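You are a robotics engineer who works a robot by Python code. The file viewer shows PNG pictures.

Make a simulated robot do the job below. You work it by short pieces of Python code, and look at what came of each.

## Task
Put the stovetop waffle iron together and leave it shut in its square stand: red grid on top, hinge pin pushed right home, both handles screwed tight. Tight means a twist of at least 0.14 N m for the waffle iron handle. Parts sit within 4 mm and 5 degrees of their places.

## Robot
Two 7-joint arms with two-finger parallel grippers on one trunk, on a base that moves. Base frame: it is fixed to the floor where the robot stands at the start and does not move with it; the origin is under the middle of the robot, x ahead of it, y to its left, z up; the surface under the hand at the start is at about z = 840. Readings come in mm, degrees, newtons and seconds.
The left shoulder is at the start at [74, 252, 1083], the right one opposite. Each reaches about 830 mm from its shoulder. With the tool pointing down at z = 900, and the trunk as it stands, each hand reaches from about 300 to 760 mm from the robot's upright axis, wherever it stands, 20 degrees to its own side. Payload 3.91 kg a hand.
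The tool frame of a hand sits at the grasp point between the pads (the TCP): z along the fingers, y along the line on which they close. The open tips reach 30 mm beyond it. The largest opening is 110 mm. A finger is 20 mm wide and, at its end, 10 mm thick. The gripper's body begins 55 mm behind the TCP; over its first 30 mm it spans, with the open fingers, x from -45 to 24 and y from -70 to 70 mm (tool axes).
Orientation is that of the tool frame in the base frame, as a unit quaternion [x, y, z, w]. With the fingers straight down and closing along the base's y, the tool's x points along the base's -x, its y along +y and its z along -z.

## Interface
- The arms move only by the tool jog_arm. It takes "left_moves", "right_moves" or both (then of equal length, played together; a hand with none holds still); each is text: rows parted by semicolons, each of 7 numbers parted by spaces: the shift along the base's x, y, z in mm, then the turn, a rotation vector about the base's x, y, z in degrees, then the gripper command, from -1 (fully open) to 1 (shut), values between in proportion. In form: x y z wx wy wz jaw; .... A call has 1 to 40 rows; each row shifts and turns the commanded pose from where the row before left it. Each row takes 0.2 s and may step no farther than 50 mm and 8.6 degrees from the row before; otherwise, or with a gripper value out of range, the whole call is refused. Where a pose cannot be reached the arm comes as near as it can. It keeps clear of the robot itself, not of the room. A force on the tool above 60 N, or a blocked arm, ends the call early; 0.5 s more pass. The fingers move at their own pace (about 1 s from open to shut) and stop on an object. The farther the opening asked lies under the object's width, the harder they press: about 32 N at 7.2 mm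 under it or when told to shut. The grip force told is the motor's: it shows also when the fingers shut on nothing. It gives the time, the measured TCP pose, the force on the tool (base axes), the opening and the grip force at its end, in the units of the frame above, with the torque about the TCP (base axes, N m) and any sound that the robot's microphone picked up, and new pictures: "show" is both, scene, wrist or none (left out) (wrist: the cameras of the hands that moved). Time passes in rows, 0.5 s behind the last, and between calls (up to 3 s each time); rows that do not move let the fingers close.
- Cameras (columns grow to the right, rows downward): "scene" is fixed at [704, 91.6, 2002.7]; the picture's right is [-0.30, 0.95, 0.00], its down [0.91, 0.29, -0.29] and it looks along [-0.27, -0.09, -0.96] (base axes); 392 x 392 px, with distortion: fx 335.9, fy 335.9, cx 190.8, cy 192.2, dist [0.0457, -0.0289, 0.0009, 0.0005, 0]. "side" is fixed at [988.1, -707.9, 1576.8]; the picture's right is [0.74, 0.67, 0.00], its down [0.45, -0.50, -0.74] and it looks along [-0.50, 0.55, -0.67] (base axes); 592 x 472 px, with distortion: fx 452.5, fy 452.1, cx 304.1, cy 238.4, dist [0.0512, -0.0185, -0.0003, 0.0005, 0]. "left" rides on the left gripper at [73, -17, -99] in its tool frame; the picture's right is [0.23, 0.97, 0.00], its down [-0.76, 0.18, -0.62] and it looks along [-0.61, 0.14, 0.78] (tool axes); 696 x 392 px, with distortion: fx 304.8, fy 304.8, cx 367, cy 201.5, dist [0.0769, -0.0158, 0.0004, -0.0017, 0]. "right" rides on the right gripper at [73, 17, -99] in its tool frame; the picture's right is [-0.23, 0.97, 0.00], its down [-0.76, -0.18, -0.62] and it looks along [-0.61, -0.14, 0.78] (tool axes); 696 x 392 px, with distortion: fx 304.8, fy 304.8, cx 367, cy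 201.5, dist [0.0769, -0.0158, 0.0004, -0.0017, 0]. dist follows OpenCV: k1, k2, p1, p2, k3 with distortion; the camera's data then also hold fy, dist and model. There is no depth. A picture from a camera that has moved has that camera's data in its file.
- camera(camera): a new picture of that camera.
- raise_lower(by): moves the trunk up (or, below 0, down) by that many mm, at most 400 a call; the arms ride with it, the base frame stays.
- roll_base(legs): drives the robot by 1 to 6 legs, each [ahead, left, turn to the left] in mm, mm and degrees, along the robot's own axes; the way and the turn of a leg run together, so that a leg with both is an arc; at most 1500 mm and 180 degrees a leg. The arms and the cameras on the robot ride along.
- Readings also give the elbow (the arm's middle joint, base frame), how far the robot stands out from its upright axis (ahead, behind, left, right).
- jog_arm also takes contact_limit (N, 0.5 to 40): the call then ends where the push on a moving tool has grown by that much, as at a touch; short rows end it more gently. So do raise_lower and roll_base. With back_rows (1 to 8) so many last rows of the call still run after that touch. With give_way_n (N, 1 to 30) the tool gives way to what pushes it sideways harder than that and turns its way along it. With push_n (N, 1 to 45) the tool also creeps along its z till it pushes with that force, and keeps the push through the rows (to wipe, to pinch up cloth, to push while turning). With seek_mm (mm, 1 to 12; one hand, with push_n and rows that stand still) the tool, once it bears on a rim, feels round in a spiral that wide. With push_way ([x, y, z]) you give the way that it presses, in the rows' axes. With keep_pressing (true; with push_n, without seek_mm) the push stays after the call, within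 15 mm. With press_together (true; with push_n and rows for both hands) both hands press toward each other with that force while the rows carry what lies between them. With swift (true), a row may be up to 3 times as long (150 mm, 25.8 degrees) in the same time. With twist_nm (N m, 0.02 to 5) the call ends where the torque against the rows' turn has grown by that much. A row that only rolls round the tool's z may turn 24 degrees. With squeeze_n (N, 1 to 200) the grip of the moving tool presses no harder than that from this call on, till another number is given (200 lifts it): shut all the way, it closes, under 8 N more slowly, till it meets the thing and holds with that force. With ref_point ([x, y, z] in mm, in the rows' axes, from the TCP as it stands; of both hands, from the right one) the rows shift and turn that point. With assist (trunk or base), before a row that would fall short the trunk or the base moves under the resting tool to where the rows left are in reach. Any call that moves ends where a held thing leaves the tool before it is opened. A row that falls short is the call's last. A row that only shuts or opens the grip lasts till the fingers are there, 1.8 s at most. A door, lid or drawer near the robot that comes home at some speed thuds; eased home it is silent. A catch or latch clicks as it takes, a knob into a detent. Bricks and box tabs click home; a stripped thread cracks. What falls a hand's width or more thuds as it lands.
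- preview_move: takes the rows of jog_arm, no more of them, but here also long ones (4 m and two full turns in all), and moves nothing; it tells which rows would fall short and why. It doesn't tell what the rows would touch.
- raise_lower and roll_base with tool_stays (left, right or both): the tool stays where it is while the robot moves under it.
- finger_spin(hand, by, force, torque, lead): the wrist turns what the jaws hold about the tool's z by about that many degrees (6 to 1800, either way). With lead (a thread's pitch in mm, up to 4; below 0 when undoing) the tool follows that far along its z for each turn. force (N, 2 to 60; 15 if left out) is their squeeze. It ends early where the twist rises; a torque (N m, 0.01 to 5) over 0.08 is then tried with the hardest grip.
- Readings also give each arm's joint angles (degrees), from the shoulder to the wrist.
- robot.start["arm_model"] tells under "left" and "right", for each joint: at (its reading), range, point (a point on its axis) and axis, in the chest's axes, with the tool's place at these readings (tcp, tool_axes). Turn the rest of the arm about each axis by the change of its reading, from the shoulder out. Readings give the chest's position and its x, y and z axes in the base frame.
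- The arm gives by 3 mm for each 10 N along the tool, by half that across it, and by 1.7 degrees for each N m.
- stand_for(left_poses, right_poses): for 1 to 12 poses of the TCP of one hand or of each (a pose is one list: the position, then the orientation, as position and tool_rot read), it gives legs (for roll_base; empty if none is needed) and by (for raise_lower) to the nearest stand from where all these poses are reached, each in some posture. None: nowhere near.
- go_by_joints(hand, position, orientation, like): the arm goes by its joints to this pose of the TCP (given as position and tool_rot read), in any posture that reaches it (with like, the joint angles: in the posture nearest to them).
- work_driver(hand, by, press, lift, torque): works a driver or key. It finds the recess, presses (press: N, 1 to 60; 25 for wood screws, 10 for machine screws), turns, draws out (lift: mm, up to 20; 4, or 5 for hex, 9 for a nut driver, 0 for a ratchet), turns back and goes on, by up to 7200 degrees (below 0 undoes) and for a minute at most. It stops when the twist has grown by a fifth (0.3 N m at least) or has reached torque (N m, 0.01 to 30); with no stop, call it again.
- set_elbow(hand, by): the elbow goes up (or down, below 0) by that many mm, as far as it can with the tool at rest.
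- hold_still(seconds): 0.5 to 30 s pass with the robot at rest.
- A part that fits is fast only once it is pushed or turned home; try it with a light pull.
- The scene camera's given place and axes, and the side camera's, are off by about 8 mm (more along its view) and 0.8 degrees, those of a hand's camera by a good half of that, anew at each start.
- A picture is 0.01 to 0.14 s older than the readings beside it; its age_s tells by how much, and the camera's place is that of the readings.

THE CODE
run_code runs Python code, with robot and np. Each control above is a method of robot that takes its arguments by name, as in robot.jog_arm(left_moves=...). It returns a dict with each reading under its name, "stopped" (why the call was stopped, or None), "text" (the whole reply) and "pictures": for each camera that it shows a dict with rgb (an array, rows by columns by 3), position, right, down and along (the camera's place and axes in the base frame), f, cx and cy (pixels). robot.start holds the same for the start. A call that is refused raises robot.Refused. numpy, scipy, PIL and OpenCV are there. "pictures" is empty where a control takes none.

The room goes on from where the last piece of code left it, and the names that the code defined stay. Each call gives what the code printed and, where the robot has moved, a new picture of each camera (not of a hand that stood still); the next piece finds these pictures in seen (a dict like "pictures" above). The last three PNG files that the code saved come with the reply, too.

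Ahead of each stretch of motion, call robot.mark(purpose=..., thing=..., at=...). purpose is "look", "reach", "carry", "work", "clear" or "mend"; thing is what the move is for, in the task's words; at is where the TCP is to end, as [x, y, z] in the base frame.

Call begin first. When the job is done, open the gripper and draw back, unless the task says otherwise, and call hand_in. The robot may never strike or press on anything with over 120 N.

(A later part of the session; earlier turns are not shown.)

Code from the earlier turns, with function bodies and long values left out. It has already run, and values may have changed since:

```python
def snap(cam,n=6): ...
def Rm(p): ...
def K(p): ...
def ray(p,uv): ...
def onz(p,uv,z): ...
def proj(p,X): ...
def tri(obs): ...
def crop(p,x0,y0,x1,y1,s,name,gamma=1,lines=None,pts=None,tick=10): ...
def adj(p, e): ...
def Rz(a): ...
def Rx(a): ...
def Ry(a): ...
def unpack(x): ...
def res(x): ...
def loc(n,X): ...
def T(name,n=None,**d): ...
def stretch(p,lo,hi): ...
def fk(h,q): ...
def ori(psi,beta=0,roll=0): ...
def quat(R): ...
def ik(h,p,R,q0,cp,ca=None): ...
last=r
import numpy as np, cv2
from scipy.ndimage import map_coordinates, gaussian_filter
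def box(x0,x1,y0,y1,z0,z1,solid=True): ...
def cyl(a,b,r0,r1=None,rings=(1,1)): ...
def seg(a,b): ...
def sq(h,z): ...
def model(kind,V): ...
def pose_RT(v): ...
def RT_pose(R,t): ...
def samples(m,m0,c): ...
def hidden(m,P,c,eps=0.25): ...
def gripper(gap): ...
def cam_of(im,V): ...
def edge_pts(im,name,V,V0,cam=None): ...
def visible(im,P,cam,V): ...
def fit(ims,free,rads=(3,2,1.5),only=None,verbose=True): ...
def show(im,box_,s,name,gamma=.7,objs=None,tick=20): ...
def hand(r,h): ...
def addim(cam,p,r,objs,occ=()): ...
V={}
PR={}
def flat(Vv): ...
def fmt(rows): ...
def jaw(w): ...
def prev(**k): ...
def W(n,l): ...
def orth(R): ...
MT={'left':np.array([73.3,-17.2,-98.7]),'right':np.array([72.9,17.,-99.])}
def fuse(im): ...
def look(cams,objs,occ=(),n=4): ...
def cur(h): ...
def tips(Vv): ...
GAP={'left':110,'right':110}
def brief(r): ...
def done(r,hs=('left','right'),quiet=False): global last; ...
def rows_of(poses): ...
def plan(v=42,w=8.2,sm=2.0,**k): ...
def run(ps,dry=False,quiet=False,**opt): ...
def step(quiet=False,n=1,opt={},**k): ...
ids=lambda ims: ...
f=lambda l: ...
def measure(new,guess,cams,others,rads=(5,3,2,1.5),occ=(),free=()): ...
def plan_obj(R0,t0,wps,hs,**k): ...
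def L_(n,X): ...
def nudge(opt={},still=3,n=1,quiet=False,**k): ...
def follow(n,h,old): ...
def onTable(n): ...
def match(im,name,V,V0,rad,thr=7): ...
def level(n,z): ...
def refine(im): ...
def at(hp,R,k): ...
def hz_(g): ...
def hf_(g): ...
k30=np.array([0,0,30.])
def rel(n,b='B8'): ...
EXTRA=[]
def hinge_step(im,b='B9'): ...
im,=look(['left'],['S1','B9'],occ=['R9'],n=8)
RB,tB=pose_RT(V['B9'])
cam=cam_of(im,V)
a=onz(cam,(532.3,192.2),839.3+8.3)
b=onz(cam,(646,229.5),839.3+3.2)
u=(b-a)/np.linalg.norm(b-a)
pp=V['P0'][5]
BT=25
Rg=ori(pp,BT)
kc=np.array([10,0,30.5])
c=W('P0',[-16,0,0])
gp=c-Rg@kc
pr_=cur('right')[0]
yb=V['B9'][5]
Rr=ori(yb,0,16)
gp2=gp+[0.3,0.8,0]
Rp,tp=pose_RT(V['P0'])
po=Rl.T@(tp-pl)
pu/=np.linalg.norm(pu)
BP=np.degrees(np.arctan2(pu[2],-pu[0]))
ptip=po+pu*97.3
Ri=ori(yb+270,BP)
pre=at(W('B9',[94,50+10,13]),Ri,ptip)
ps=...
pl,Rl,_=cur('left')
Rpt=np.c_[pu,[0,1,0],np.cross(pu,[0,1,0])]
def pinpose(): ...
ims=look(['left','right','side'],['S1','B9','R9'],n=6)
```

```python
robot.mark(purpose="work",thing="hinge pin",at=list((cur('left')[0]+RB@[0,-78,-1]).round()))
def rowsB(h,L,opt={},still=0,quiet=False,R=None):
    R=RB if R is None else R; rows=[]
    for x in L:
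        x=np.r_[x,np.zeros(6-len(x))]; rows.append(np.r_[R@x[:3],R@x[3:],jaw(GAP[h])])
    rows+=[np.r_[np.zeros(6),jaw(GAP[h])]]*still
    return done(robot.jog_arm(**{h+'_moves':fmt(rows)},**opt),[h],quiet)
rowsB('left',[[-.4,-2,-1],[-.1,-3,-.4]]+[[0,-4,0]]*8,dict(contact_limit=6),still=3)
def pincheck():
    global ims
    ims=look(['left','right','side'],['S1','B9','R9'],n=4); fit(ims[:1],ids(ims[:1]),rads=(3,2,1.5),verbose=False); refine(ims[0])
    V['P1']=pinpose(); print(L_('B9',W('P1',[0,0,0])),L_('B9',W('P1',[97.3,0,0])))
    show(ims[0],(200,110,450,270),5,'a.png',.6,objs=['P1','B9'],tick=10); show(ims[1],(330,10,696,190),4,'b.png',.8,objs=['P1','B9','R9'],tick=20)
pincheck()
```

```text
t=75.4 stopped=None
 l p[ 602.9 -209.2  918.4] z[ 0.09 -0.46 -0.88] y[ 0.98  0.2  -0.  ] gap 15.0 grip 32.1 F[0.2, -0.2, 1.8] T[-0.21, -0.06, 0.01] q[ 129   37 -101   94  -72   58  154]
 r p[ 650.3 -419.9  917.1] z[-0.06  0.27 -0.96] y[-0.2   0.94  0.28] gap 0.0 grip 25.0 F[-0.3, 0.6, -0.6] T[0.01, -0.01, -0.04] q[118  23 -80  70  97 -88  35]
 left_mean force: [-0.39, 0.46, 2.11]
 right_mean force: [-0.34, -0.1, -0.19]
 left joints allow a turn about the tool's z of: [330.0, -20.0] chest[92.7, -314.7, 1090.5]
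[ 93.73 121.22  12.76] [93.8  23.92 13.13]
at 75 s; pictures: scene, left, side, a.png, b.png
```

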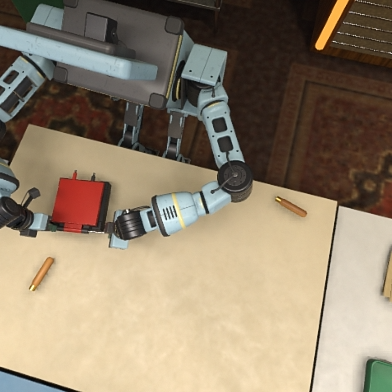

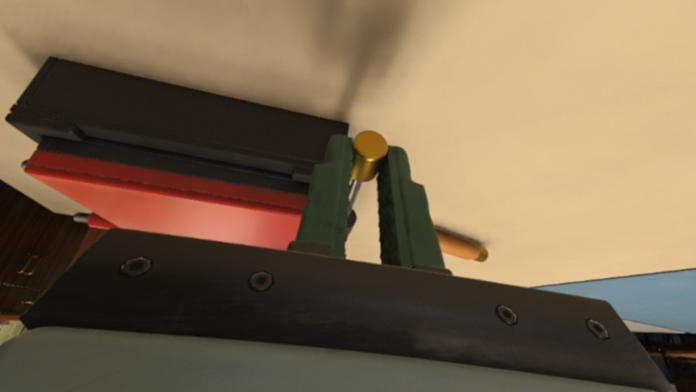

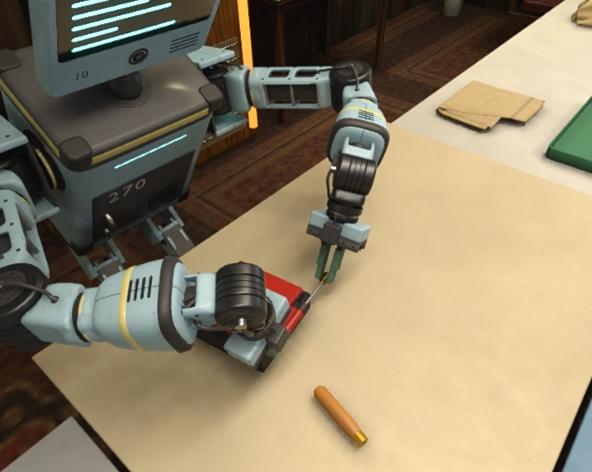

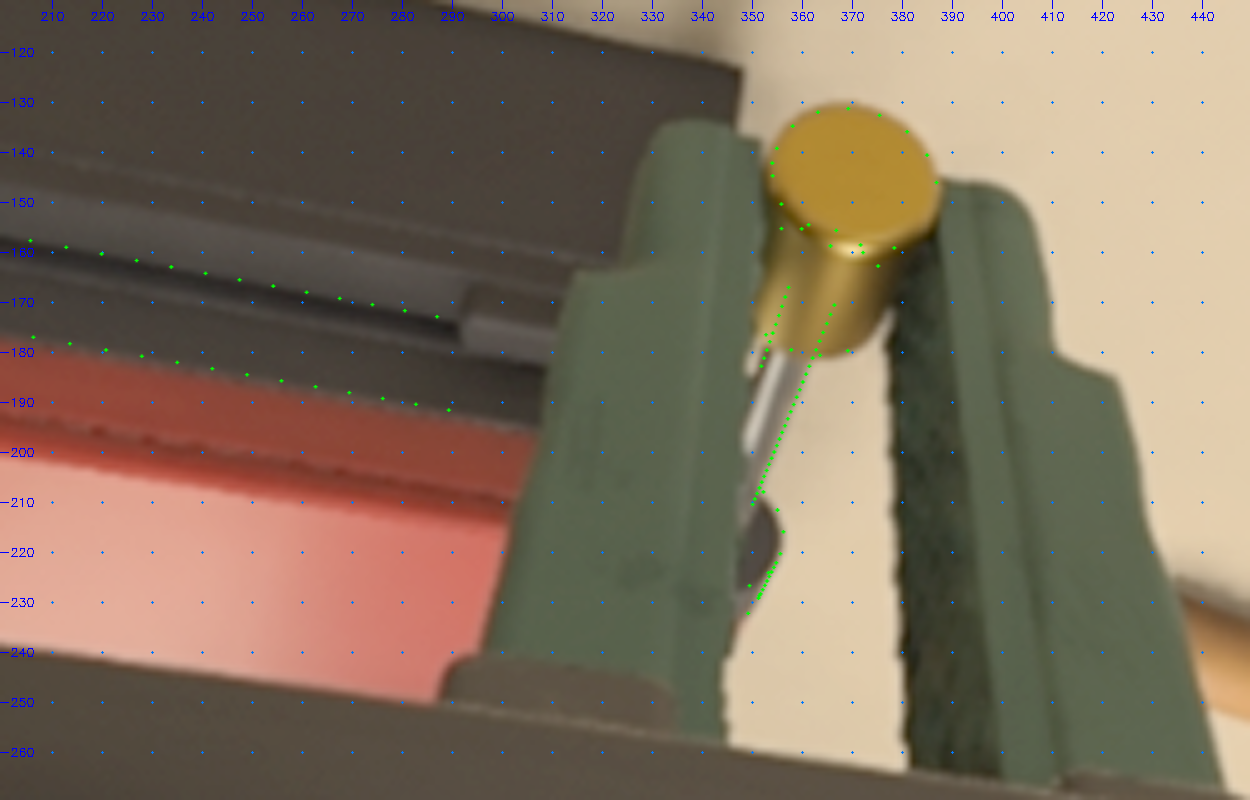

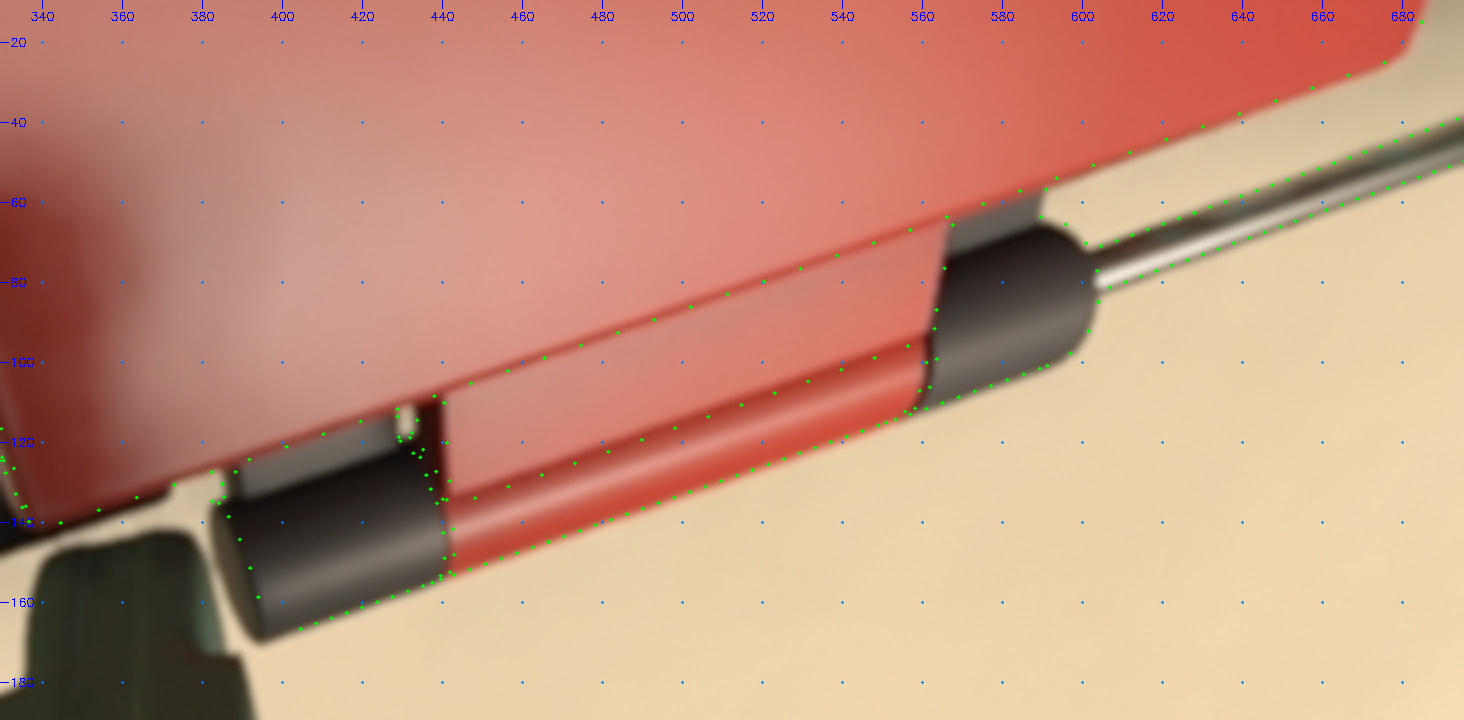

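```python
rowsB('left',[[-.1,-4,.5],[0,-4,.3]]+[[0,-4,0]]*8,dict(contact_limit=6),still=2)
pincheck()
```

```text
t=78.1 stopped=None
 l p[ 612.  -249.   919.2] z[ 0.09 -0.46 -0.89] y[ 0.98  0.21 -0.  ] gap 15.0 grip 32.0 F[-0.8, 0.5, -0.8] T[0.03, 0.04, 0.03] q[ 129   30 -101   90  -72   58  156]
 r p[ 650.5 -419.9  916.7] z[-0.06  0.27 -0.96] y[-0.2   0.94  0.28] gap 0.0 grip 24.8 F[0.0, -0.2, -0.2] T[-0.01, -0.01, 0.03] q[117  23 -80  70  97 -88  35]
 left_mean force: [-0.2, 0.02, -0.66]
 right_mean force: [0.13, -0.04, -0.06]
 left joints allow a turn about the tool's z of: [330.0, -50.0] chest[91.8, -314.9, 1093.1]
[94.15 80.26 13.53] [ 94.2  -17.04  13.23]
at 78 s; pictures: scene, left, side, a.png, b.png
```

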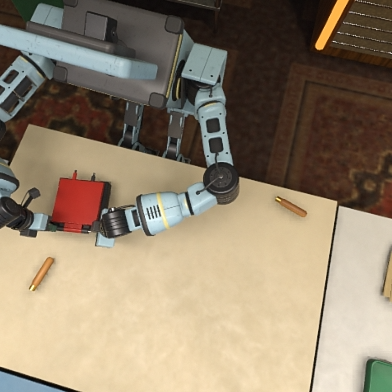

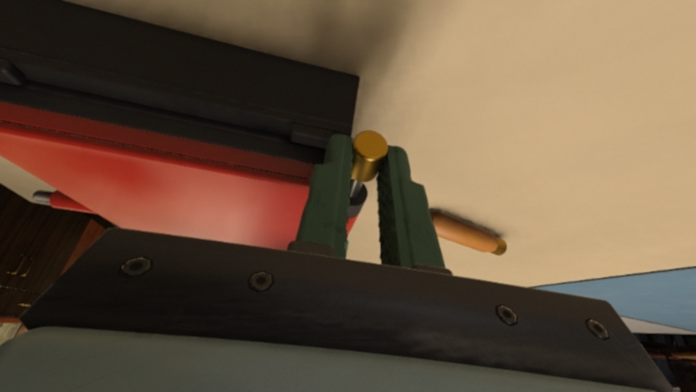

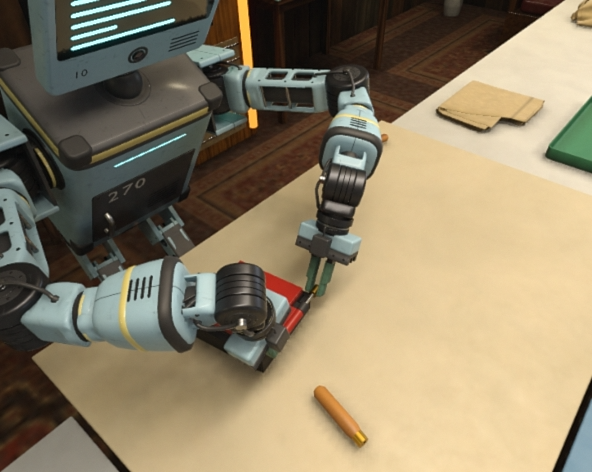

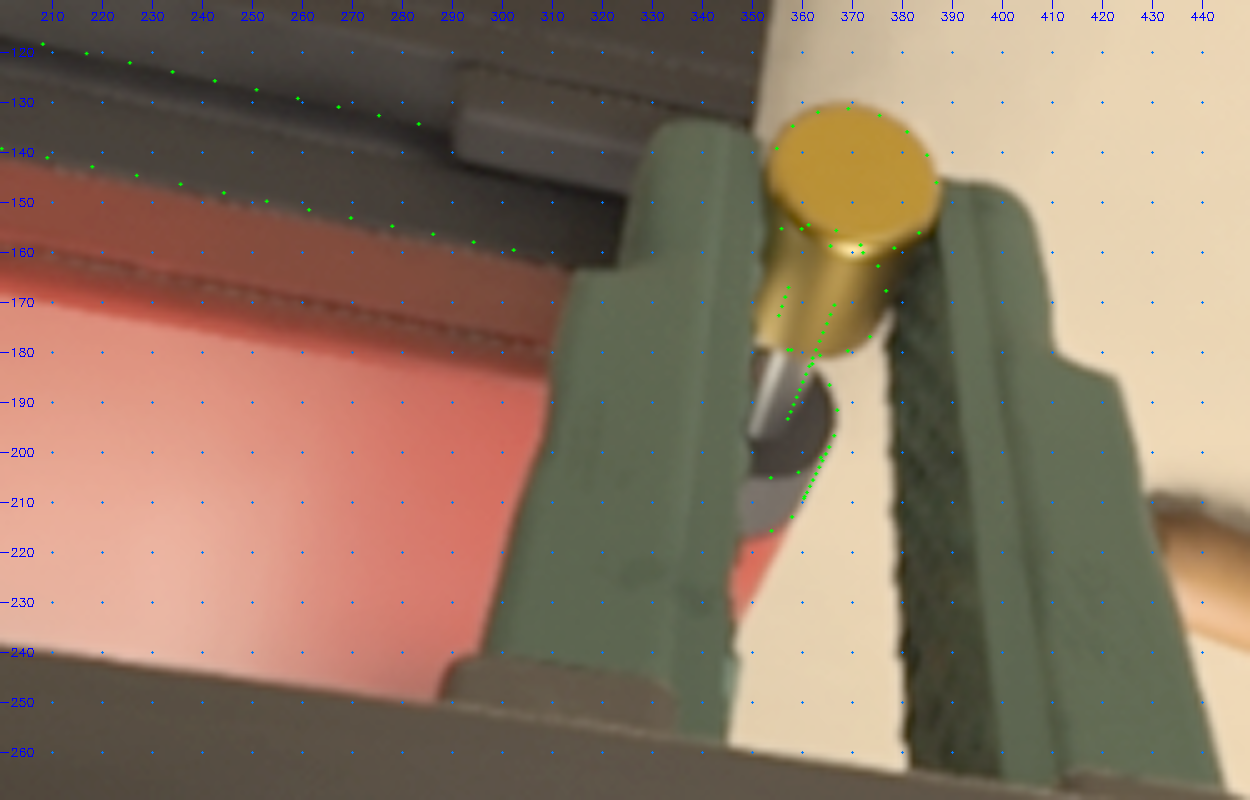

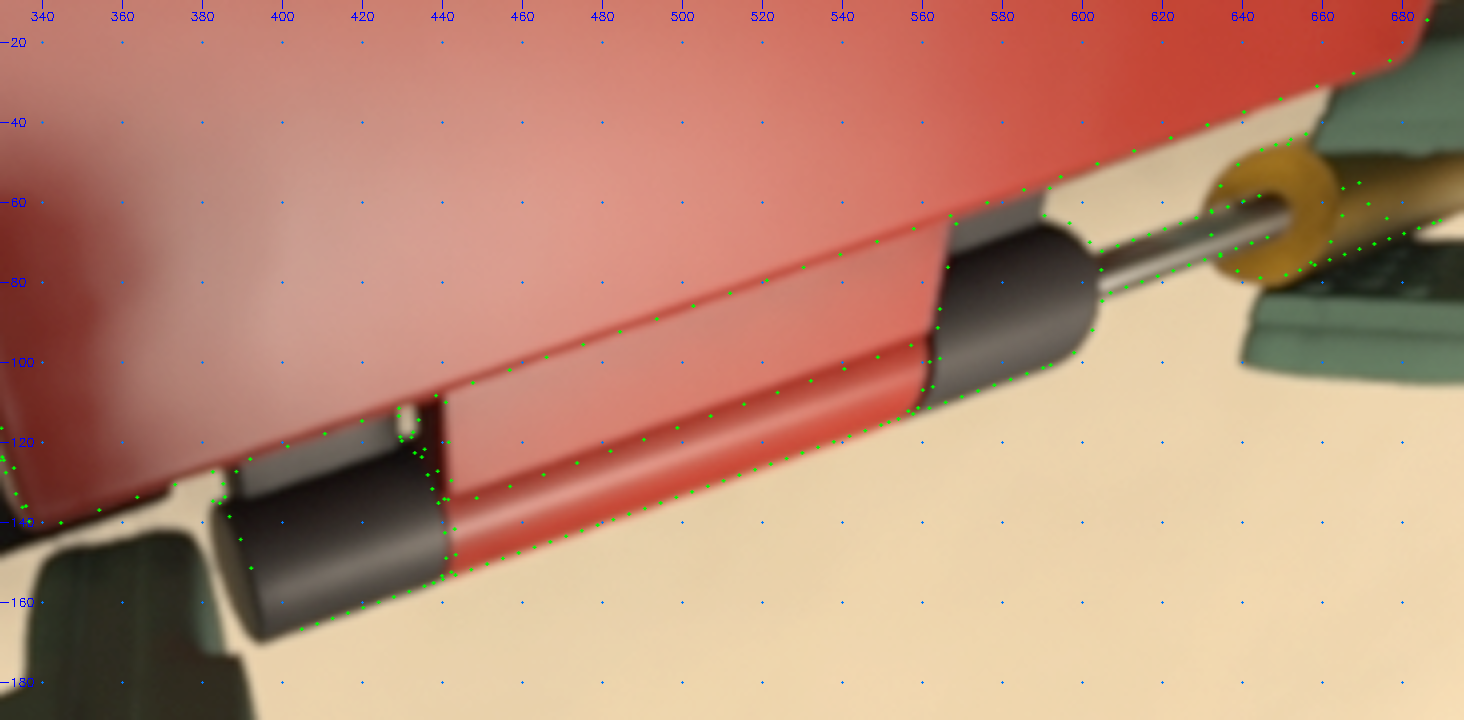

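```python
robot.mark(purpose="work",thing="hinge pin",at=list((cur('left')[0]+RB@[0,-8,-1]).round()))
step(left=[24],quiet=True)
L=[[0,7,0,24],[.5,13,0,24],[.5,9,-1.5,24],[0,0,0,0]]
done(robot.jog_arm(left_moves=fmt([np.r_[RB@x[:3],0,0,0,jaw(x[3])] for x in L]),right_moves=fmt([np.r_[RB@[0,y,0],0,0,0,1] for y in(.5,.5,.4,0)]))); GAP['left']=0
rowsB('left',[[0,-4,0]]*9,dict(contact_limit=10),still=2)
imr,=look(['right'],['S1','B9','R9']); show(imr,(330,10,696,190),4,'b.png',.8,objs=['B9','R9'],tick=20)
```

```text
t=80.1 stopped=None
 l p[ 605.8 -219.9  917.4] z[ 0.09 -0.46 -0.89] y[ 0.98  0.2  -0.  ] gap 0.2 grip 25.2 F[-0.9, -0.7, 0.0] T[-0.01, -0.01, 0.0] q[ 129   35 -101   93  -72   58  154]
 r p[ 649.4 -417.   918.5] z[-0.06  0.27 -0.96] y[-0.2   0.94  0.28] gap 0.0 grip 24.7 F[-0.7, -0.2, 0.9] T[0.02, 0.0, 0.02] q[117  23 -80  70  97 -88  35]
 left joints allow a turn about the tool's z of: [330.0, -20.0]
 right joints allow a turn about the tool's z of: [140.0, -200.0] chest[91.7, -314.9, 1093.1]
t=82.5 stopped=None
 l p[ 612.8 -253.9  918.8] z[ 0.09 -0.46 -0.89] y[ 0.98  0.21 -0.  ] gap 0.2 grip 25.2 F[-1.1, 0.0, -0.4] T[-0.04, 0.02, 0.01] q[ 129   30 -100   89  -72   58  156]
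 r p[ 648.5 -416.6  917.5] z[-0.06  0.27 -0.96] y[-0.2   0.94  0.28] gap 0.0 grip 24.5 F[0.3, 1.0, 0.8] T[0.0, 0.03, -0.01] q[117  23 -80  70  97 -88  35]
 left_mean force: [-0.17, -0.27, -0.2]
 right_mean force: [-0.39, -0.06, -0.41]
 left joints allow a turn about the tool's z of: [330.0, -50.0] chest[91.7, -314.9, 1093.1]
at 83 s; pictures: scene, left, side, b.png
```

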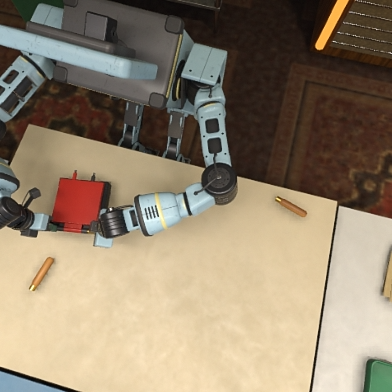

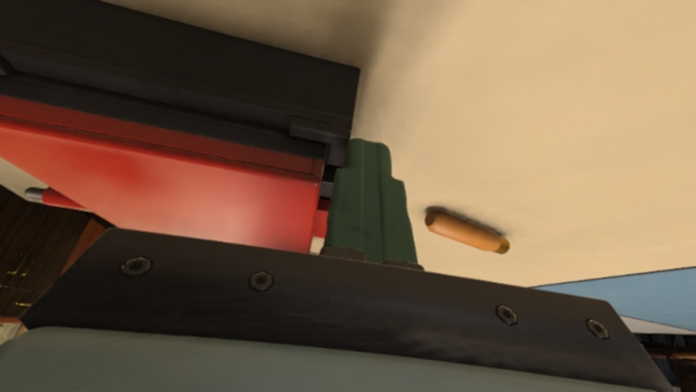

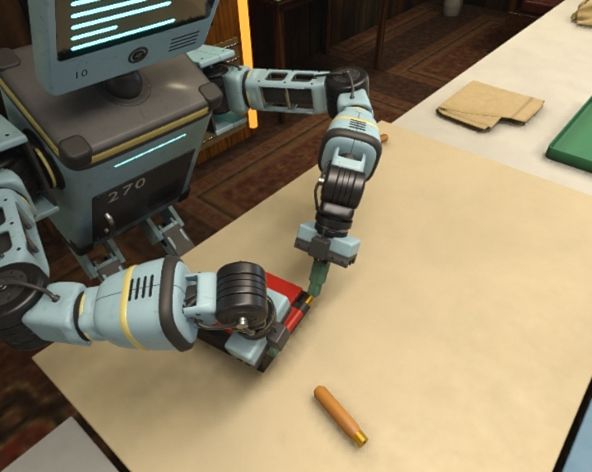

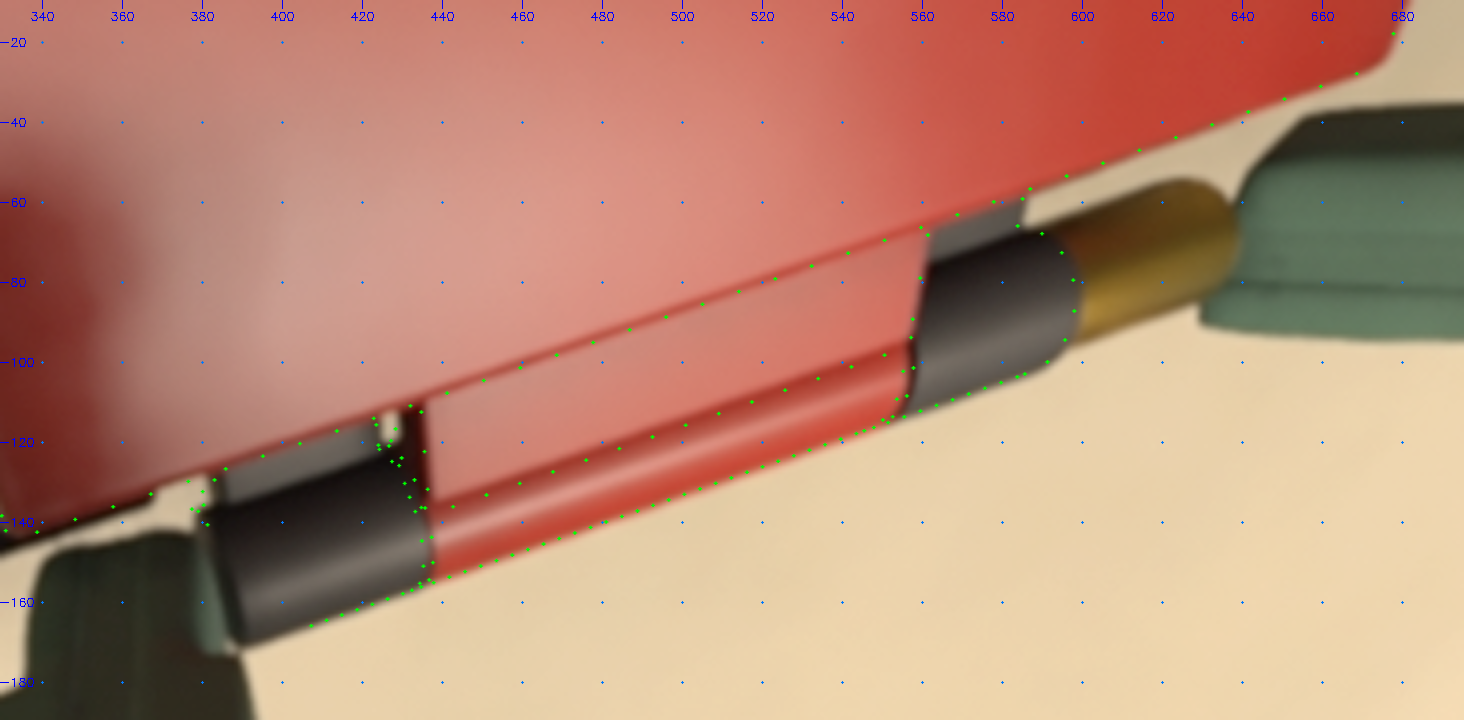

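```python
def headpos():
    global imr
    imr,=look(['right'],['S1','B9','R9']); PR[imr['id']]=(np.zeros(6),np.array([3,3,3,.7,.7,.7])); imr['objs']=['B9']; imr['occ']=['R9']
    fit([imr],ids([imr]),rads=(6,4,2,1.5),verbose=False); cam=cam_of(imr,V); c=L_('B9',cam['position']); d=np.array([c[0]-94,0,c[2]-13]); d/=np.linalg.norm(d)
    ys=np.arange(40,85,.1); q=proj(cam,np.array([W('B9',np.array([94,y,13])+7.5*d) for y in ys])); f=imr['p']['rgb'].astype(float); I=map_coordinates(f[...,0]-f[...,2],[q[:,1],q[:,0]],order=3); G=np.gradient(I)
    a,b=ys[G.argmax()],ys[G.argmin()]; print('brass visible from %.1f to %.1f: %.1f'%(a,b,b-a))
    show(imr,(330,10,696,190),4,'b.png',.8,objs=['B9','R9'],tick=20)
headpos()
rowsB('left',[[0,-1,0]]*7,dict(contact_limit=16),still=3)
headpos()
```

```text
brass visible from 51.6 to 70.5: 18.9
t=84.7 stopped=None
 l p[ 615.8 -257.6  917.5] z[ 0.09 -0.45 -0.89] y[ 0.98  0.21 -0.01] gap 0.2 grip 25.2 F[-1.6, 10.4, 0.1] T[0.22, 0.08, 0.02] q[ 129   29 -101   88  -72   58  157]
 r p[ 648.3 -418.4  917.4] z[-0.06  0.27 -0.96] y[-0.2   0.94  0.27] gap 0.0 grip 24.4 F[0.6, -3.9, -0.6] T[-0.1, 0.0, -0.02] q[117  23 -80  70  97 -88  35]
 left_mean force: [-2.22, 10.52, 0.18]
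 right_mean force: [0.6, -3.96, -0.63]
 left joints allow a turn about the tool's z of: [330.0, -50.0] chest[91.8, -313.9, 1093.7]
brass visible from 51.1 to 70.4: 19.3
at 85 s; pictures: scene, side, b.png
```

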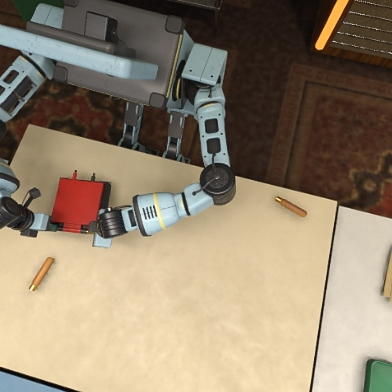

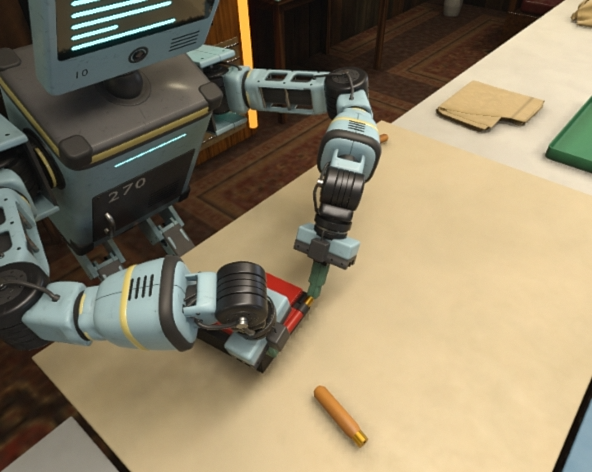

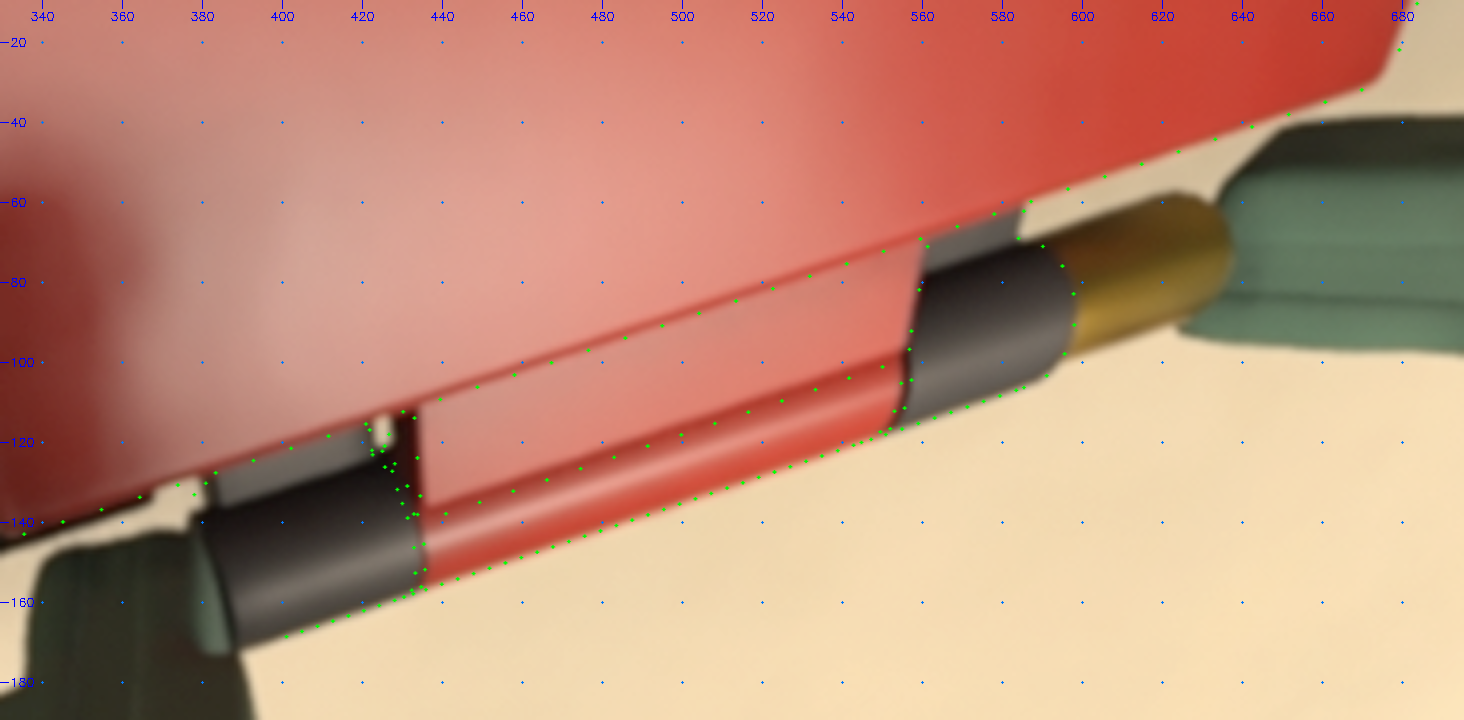

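```python
nudge(left=RB@[0,-4.5,0],right=RB@[0,6,0],n=5,still=3,opt=dict(contact_limit=30))
headpos()
```

```text
t=86.5 stopped=None
 l p[ 615.  -259.4  916.9] z[ 0.09 -0.44 -0.9 ] y[ 0.98  0.22 -0.  ] gap 0.2 grip 24.6 F[-3.5, 19.8, -0.4] T[0.47, 0.09, -0.03] q[ 129   28 -101   88  -73   59  158]
 r p[ 650.2 -417.1  918.1] z[-0.06  0.25 -0.97] y[-0.2   0.95  0.26] gap 0.0 grip 24.5 F[1.7, -16.0, 0.8] T[-0.39, -0.04, 0.07] q[118  23 -80  70  96 -88  36]
 left_mean force: [-3.57, 20.54, 0.44]
 right_mean force: [1.43, -14.97, 0.66]
 left joints allow a turn about the tool's z of: [330.0, -50.0]
 right joints allow a turn about the tool's z of: [140.0, -200.0] chest[91.7, -314.0, 1093.7]
brass visible from 51.6 to 70.7: 19.1
at 87 s; pictures: scene, side, b.png
```

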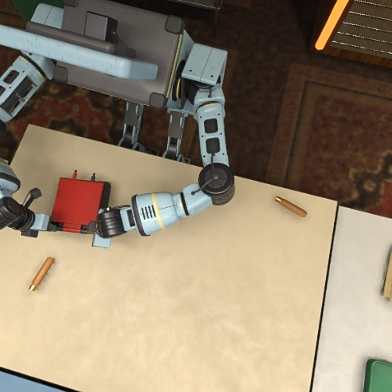

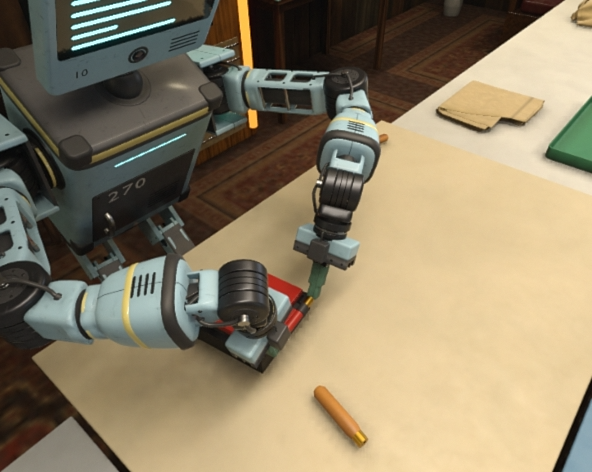

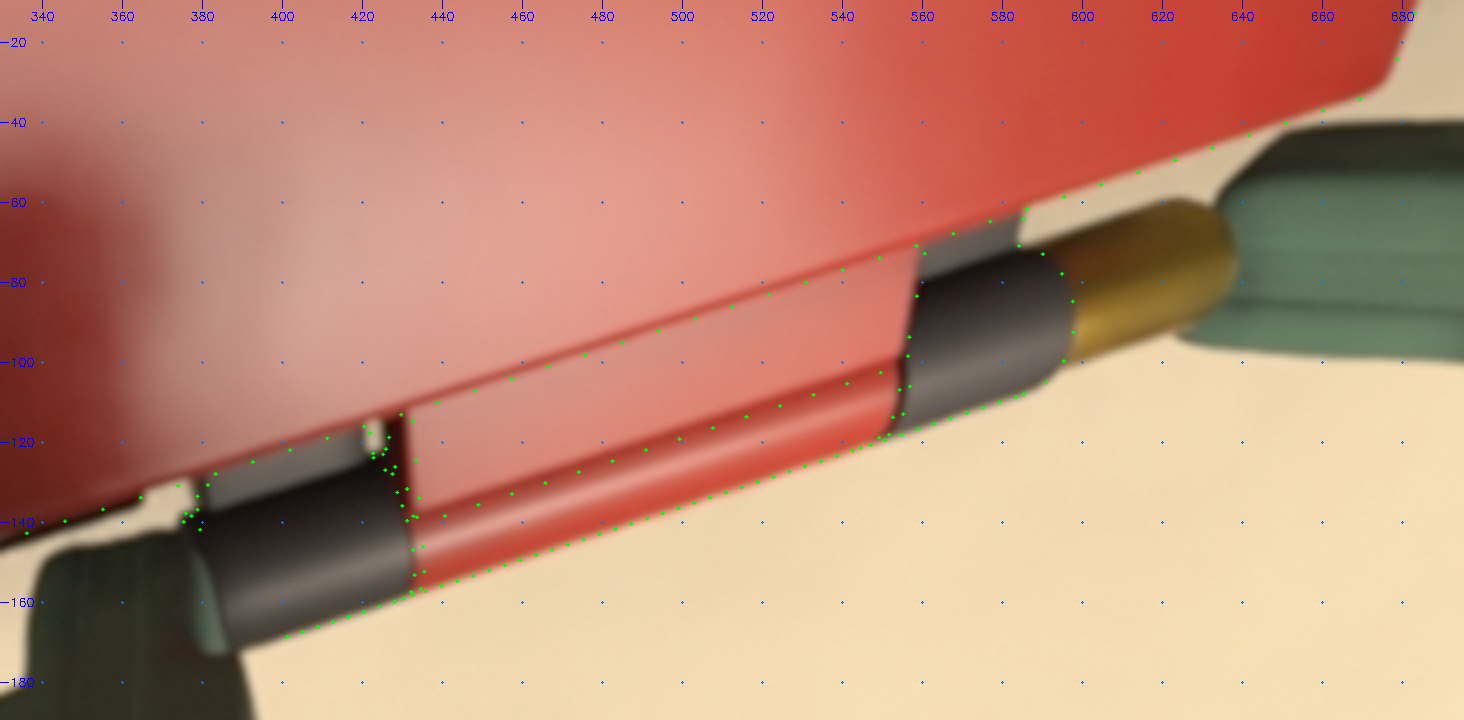

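```python
nudge(left=RB@[0,-5,0],right=RB@[0,7,0],n=4,still=2)
headpos()
CP=np.array(last['chest position'])
for b in (20,30,35,45):
    for x in (-60,-85):
        p=W('H1',[x,0,0])-ori(-9.7,b)@[0,0,22]; q,e,pts=ik('right',p,ori(-9.7,b),np.array(last['right_joint angles']),CP); print(b,x,q.round(),round(e,1))
```

```text
t=87.8 stopped=None
 l p[ 617.  -258.9  916.6] z[ 0.09 -0.42 -0.9 ] y[ 0.98  0.22 -0.01] gap 0.2 grip 24.8 F[-6.8, 30.5, 0.7] T[0.72, 0.12, -0.05] q[ 129   28 -101   87  -73   59  158]
 r p[ 648.7 -416.4  917.8] z[-0.06  0.24 -0.97] y[-0.19  0.95  0.24] gap 0.0 grip 24.6 F[1.7, -25.7, -0.3] T[-0.68, -0.08, 0.12] q[118  22 -81  69  96 -89  36]
 left_mean force: [-6.81, 31.05, 0.6]
 right_mean force: [2.04, -25.64, -0.31]
 left joints allow a turn about the tool's z of: [330.0, -50.0]
 right joints allow a turn about the tool's z of: [140.0, -200.0] chest[91.4, -314.0, 1093.7]
brass visible from 51.0 to 70.2: 19.2
20 -60 [119.  -3. -93.  26.  78. -71.  42.] 0.0
20 -85 [119.   5. -92.  45.  74. -74.  53.] 0.0
30 -60 [118.   6. -94.  49.  65. -67.  58.] 0.0
30 -85 [117.  10. -92.  59.  61. -71.  65.] 0.0
35 -60 [117.   9. -93.  55.  58. -67.  65.] 0.0
35 -85 [116.  12. -92.  65.  54. -71.  70.] 0.0
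45 -60 [114.  12. -92.  65.  42. -66.  75.] 0.0
45 -85 [113.  15. -91.  73.  39. -71.  78.] 0.0
at 88 s; pictures: scene, side, b.png
```

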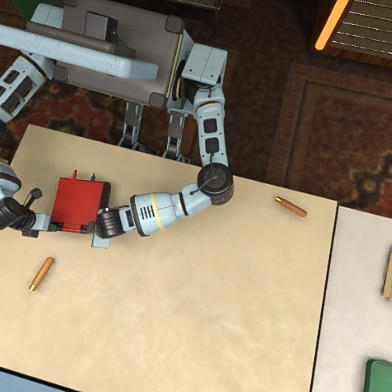

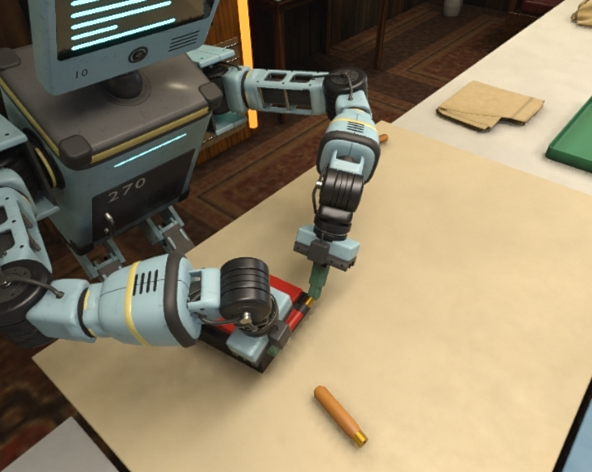

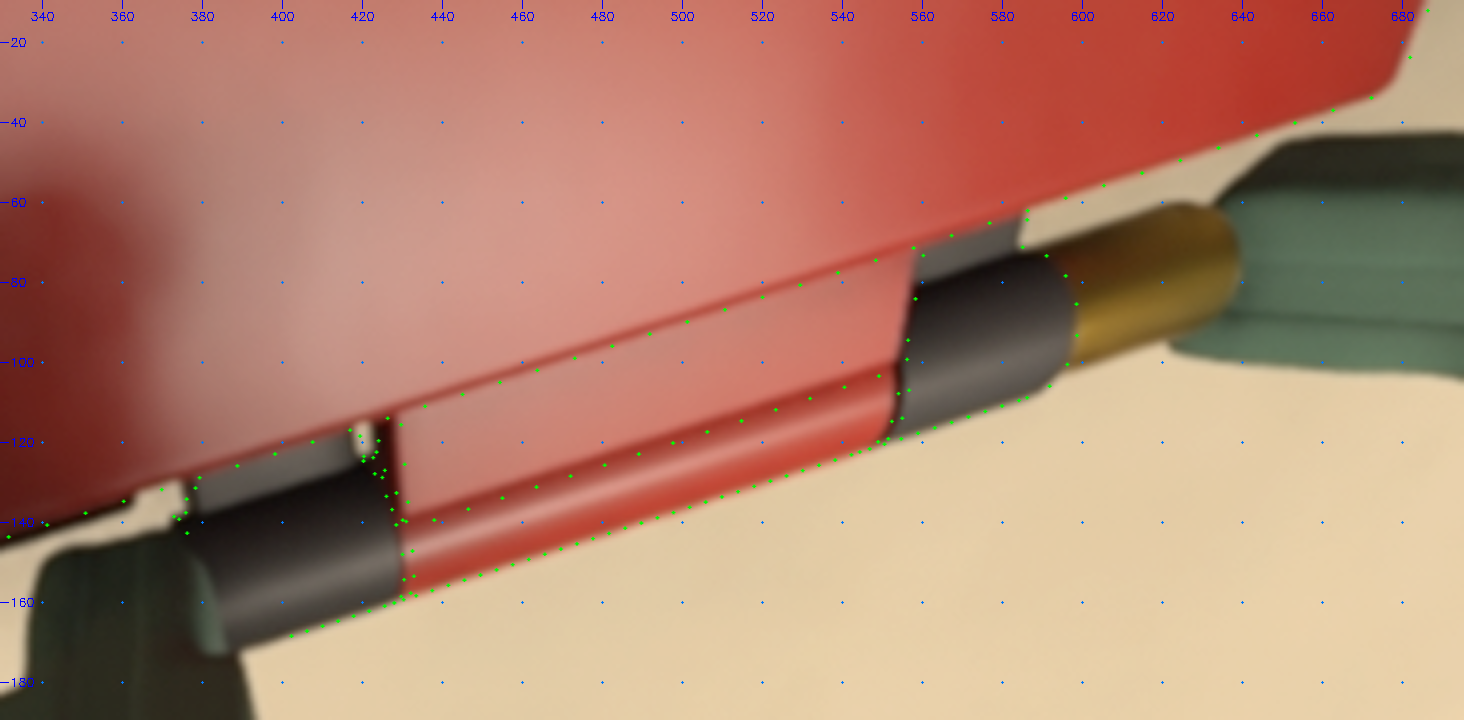

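```python
robot.mark(purpose="clear",thing="hinge pin",at=[612,-245,918])
nudge(left=RB@[0,26,0],right=RB@[0,-22,0],n=3,still=0)
def hgrip(n):
    R=ori(V[n][5],25); c=W(n,[-86,0,0]); c[2]=839.3+2.8; return c-R@kc,R
g1,R1=hgrip('H1'); g2,R2=hgrip('H2'); pl=cur('left')[0]; pr_=cur('right')[0]
ps=plan(left=[(pl+[-25,60,35],None,46),(g2+[25,-30,75],R2),(g2+[0,0,32],None)],right=[(pr_+[25,-8,20],None,10),(g1+[-10,0,55],R1,46),(g1+[0,0,32],None)])
run(ps,dry=True)
V['B10']=V['B9'].copy(); V['R10']=V['R9'].copy(); V['S2']=V['S1'].copy()
def shut(r,b): return lambda Vv:np.r_[(Vv[r][:2]-Vv[b][:2])/.5,(Vv[r][2]-Vv[b][2]-26)/.1,(Vv[r][3]%360-180)/.05,Vv[r][4]/.05,(Vv[r][5]-Vv[b][5])/.3]
def iron(k,cams,extra=(),occ=(),rads=(5,3,2,1.5)):
    global EXTRA,IR,RB,tB,yb
    new=[a+str(k) for a in 'SBR']
    for a,b in zip(new,IR): V[a]=V[b].copy()
    IR=new; ims=look(cams,new+list(extra),occ); EXTRA=[onTable(new[0]),level(new[1],40),shut(new[2],new[1])]
    fit(ims,new+ids(ims),rads=rads); EXTRA=[]; print([V[i] for i in ids(ims)])
    for im in ims:
        if im['cam'] in MT: refine(im)
    RB,tB=pose_RT(V[new[1]]); yb=V[new[1]][5]; return ims
IR=['S1','B9','R9']; ims=iron(20,['left','right','side','scene'],['H1'])
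show(ims[0],(0,0,450,280),3,'a.png',.5); show(ims[1],(240,0,696,190),3.2,'b.png',.6)
```

```text
t=88.9 stopped=None
 l p[ 611.2 -247.9  917.2] z[ 0.1  -0.46 -0.89] y[ 0.98  0.21 -0.  ] gap 0.2 grip 24.9 F[1.0, -0.1, -1.0] T[0.0, 0.03, 0.02] q[ 128   31 -100   90  -73   58  156]
 r p[ 650.9 -425.3  919.5] z[-0.06  0.27 -0.96] y[-0.2   0.94  0.28] gap 0.0 grip 24.3 F[-0.5, 0.3, -0.5] T[-0.01, -0.04, 0.0] q[117  24 -79  70  97 -88  34]
 left joints allow a turn about the tool's z of: [330.0, -50.0]
 right joints allow a turn about the tool's z of: [140.0, -200.0] chest[91.2, -314.5, 1093.0]
19 rows: every row is in reach
i79le/S20:53,0.06 i79le/B20:5,0.27 i79le/R20:84,0.33 i79le/H1:91,0.14 i80ri/S20:57,0.13 i80ri/B20:44,0.08 i80ri/R20:69,0.10 i81si/S20:46,0.09 i81si/B20:5,0.18 i81si/R20:10,0.14 i81si/H1:133,0.07 i82sc/S20:64,0.15 i82sc/B20:73,0.16 i82sc/R20:150,0.13 i82sc/H1:120,0.13

S20 [ 541.22 -369.05  839.32    0.     -0.     11.72] +- [0.19 0.19 0.05 0.02 0.02 0.09]
B20 [ 541.02 -368.89  879.74   -0.     -0.     11.19] +- [0.21 0.24 0.18 0.02 0.02 0.11]
R20 [ 541.03 -369.21  905.79 -180.01    0.01   11.13] +- [0.19 0.23 0.18 0.05 0.05 0.1 ]
[array([ 0.05, -0.08,  0.02,  0.05, -0.1 , -0.15]), array([-0.24,  0.15,  0.09,  0.02,  0.07,  0.01])]
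at 89 s; pictures: scene, right, left, side, a.png, b.png
```

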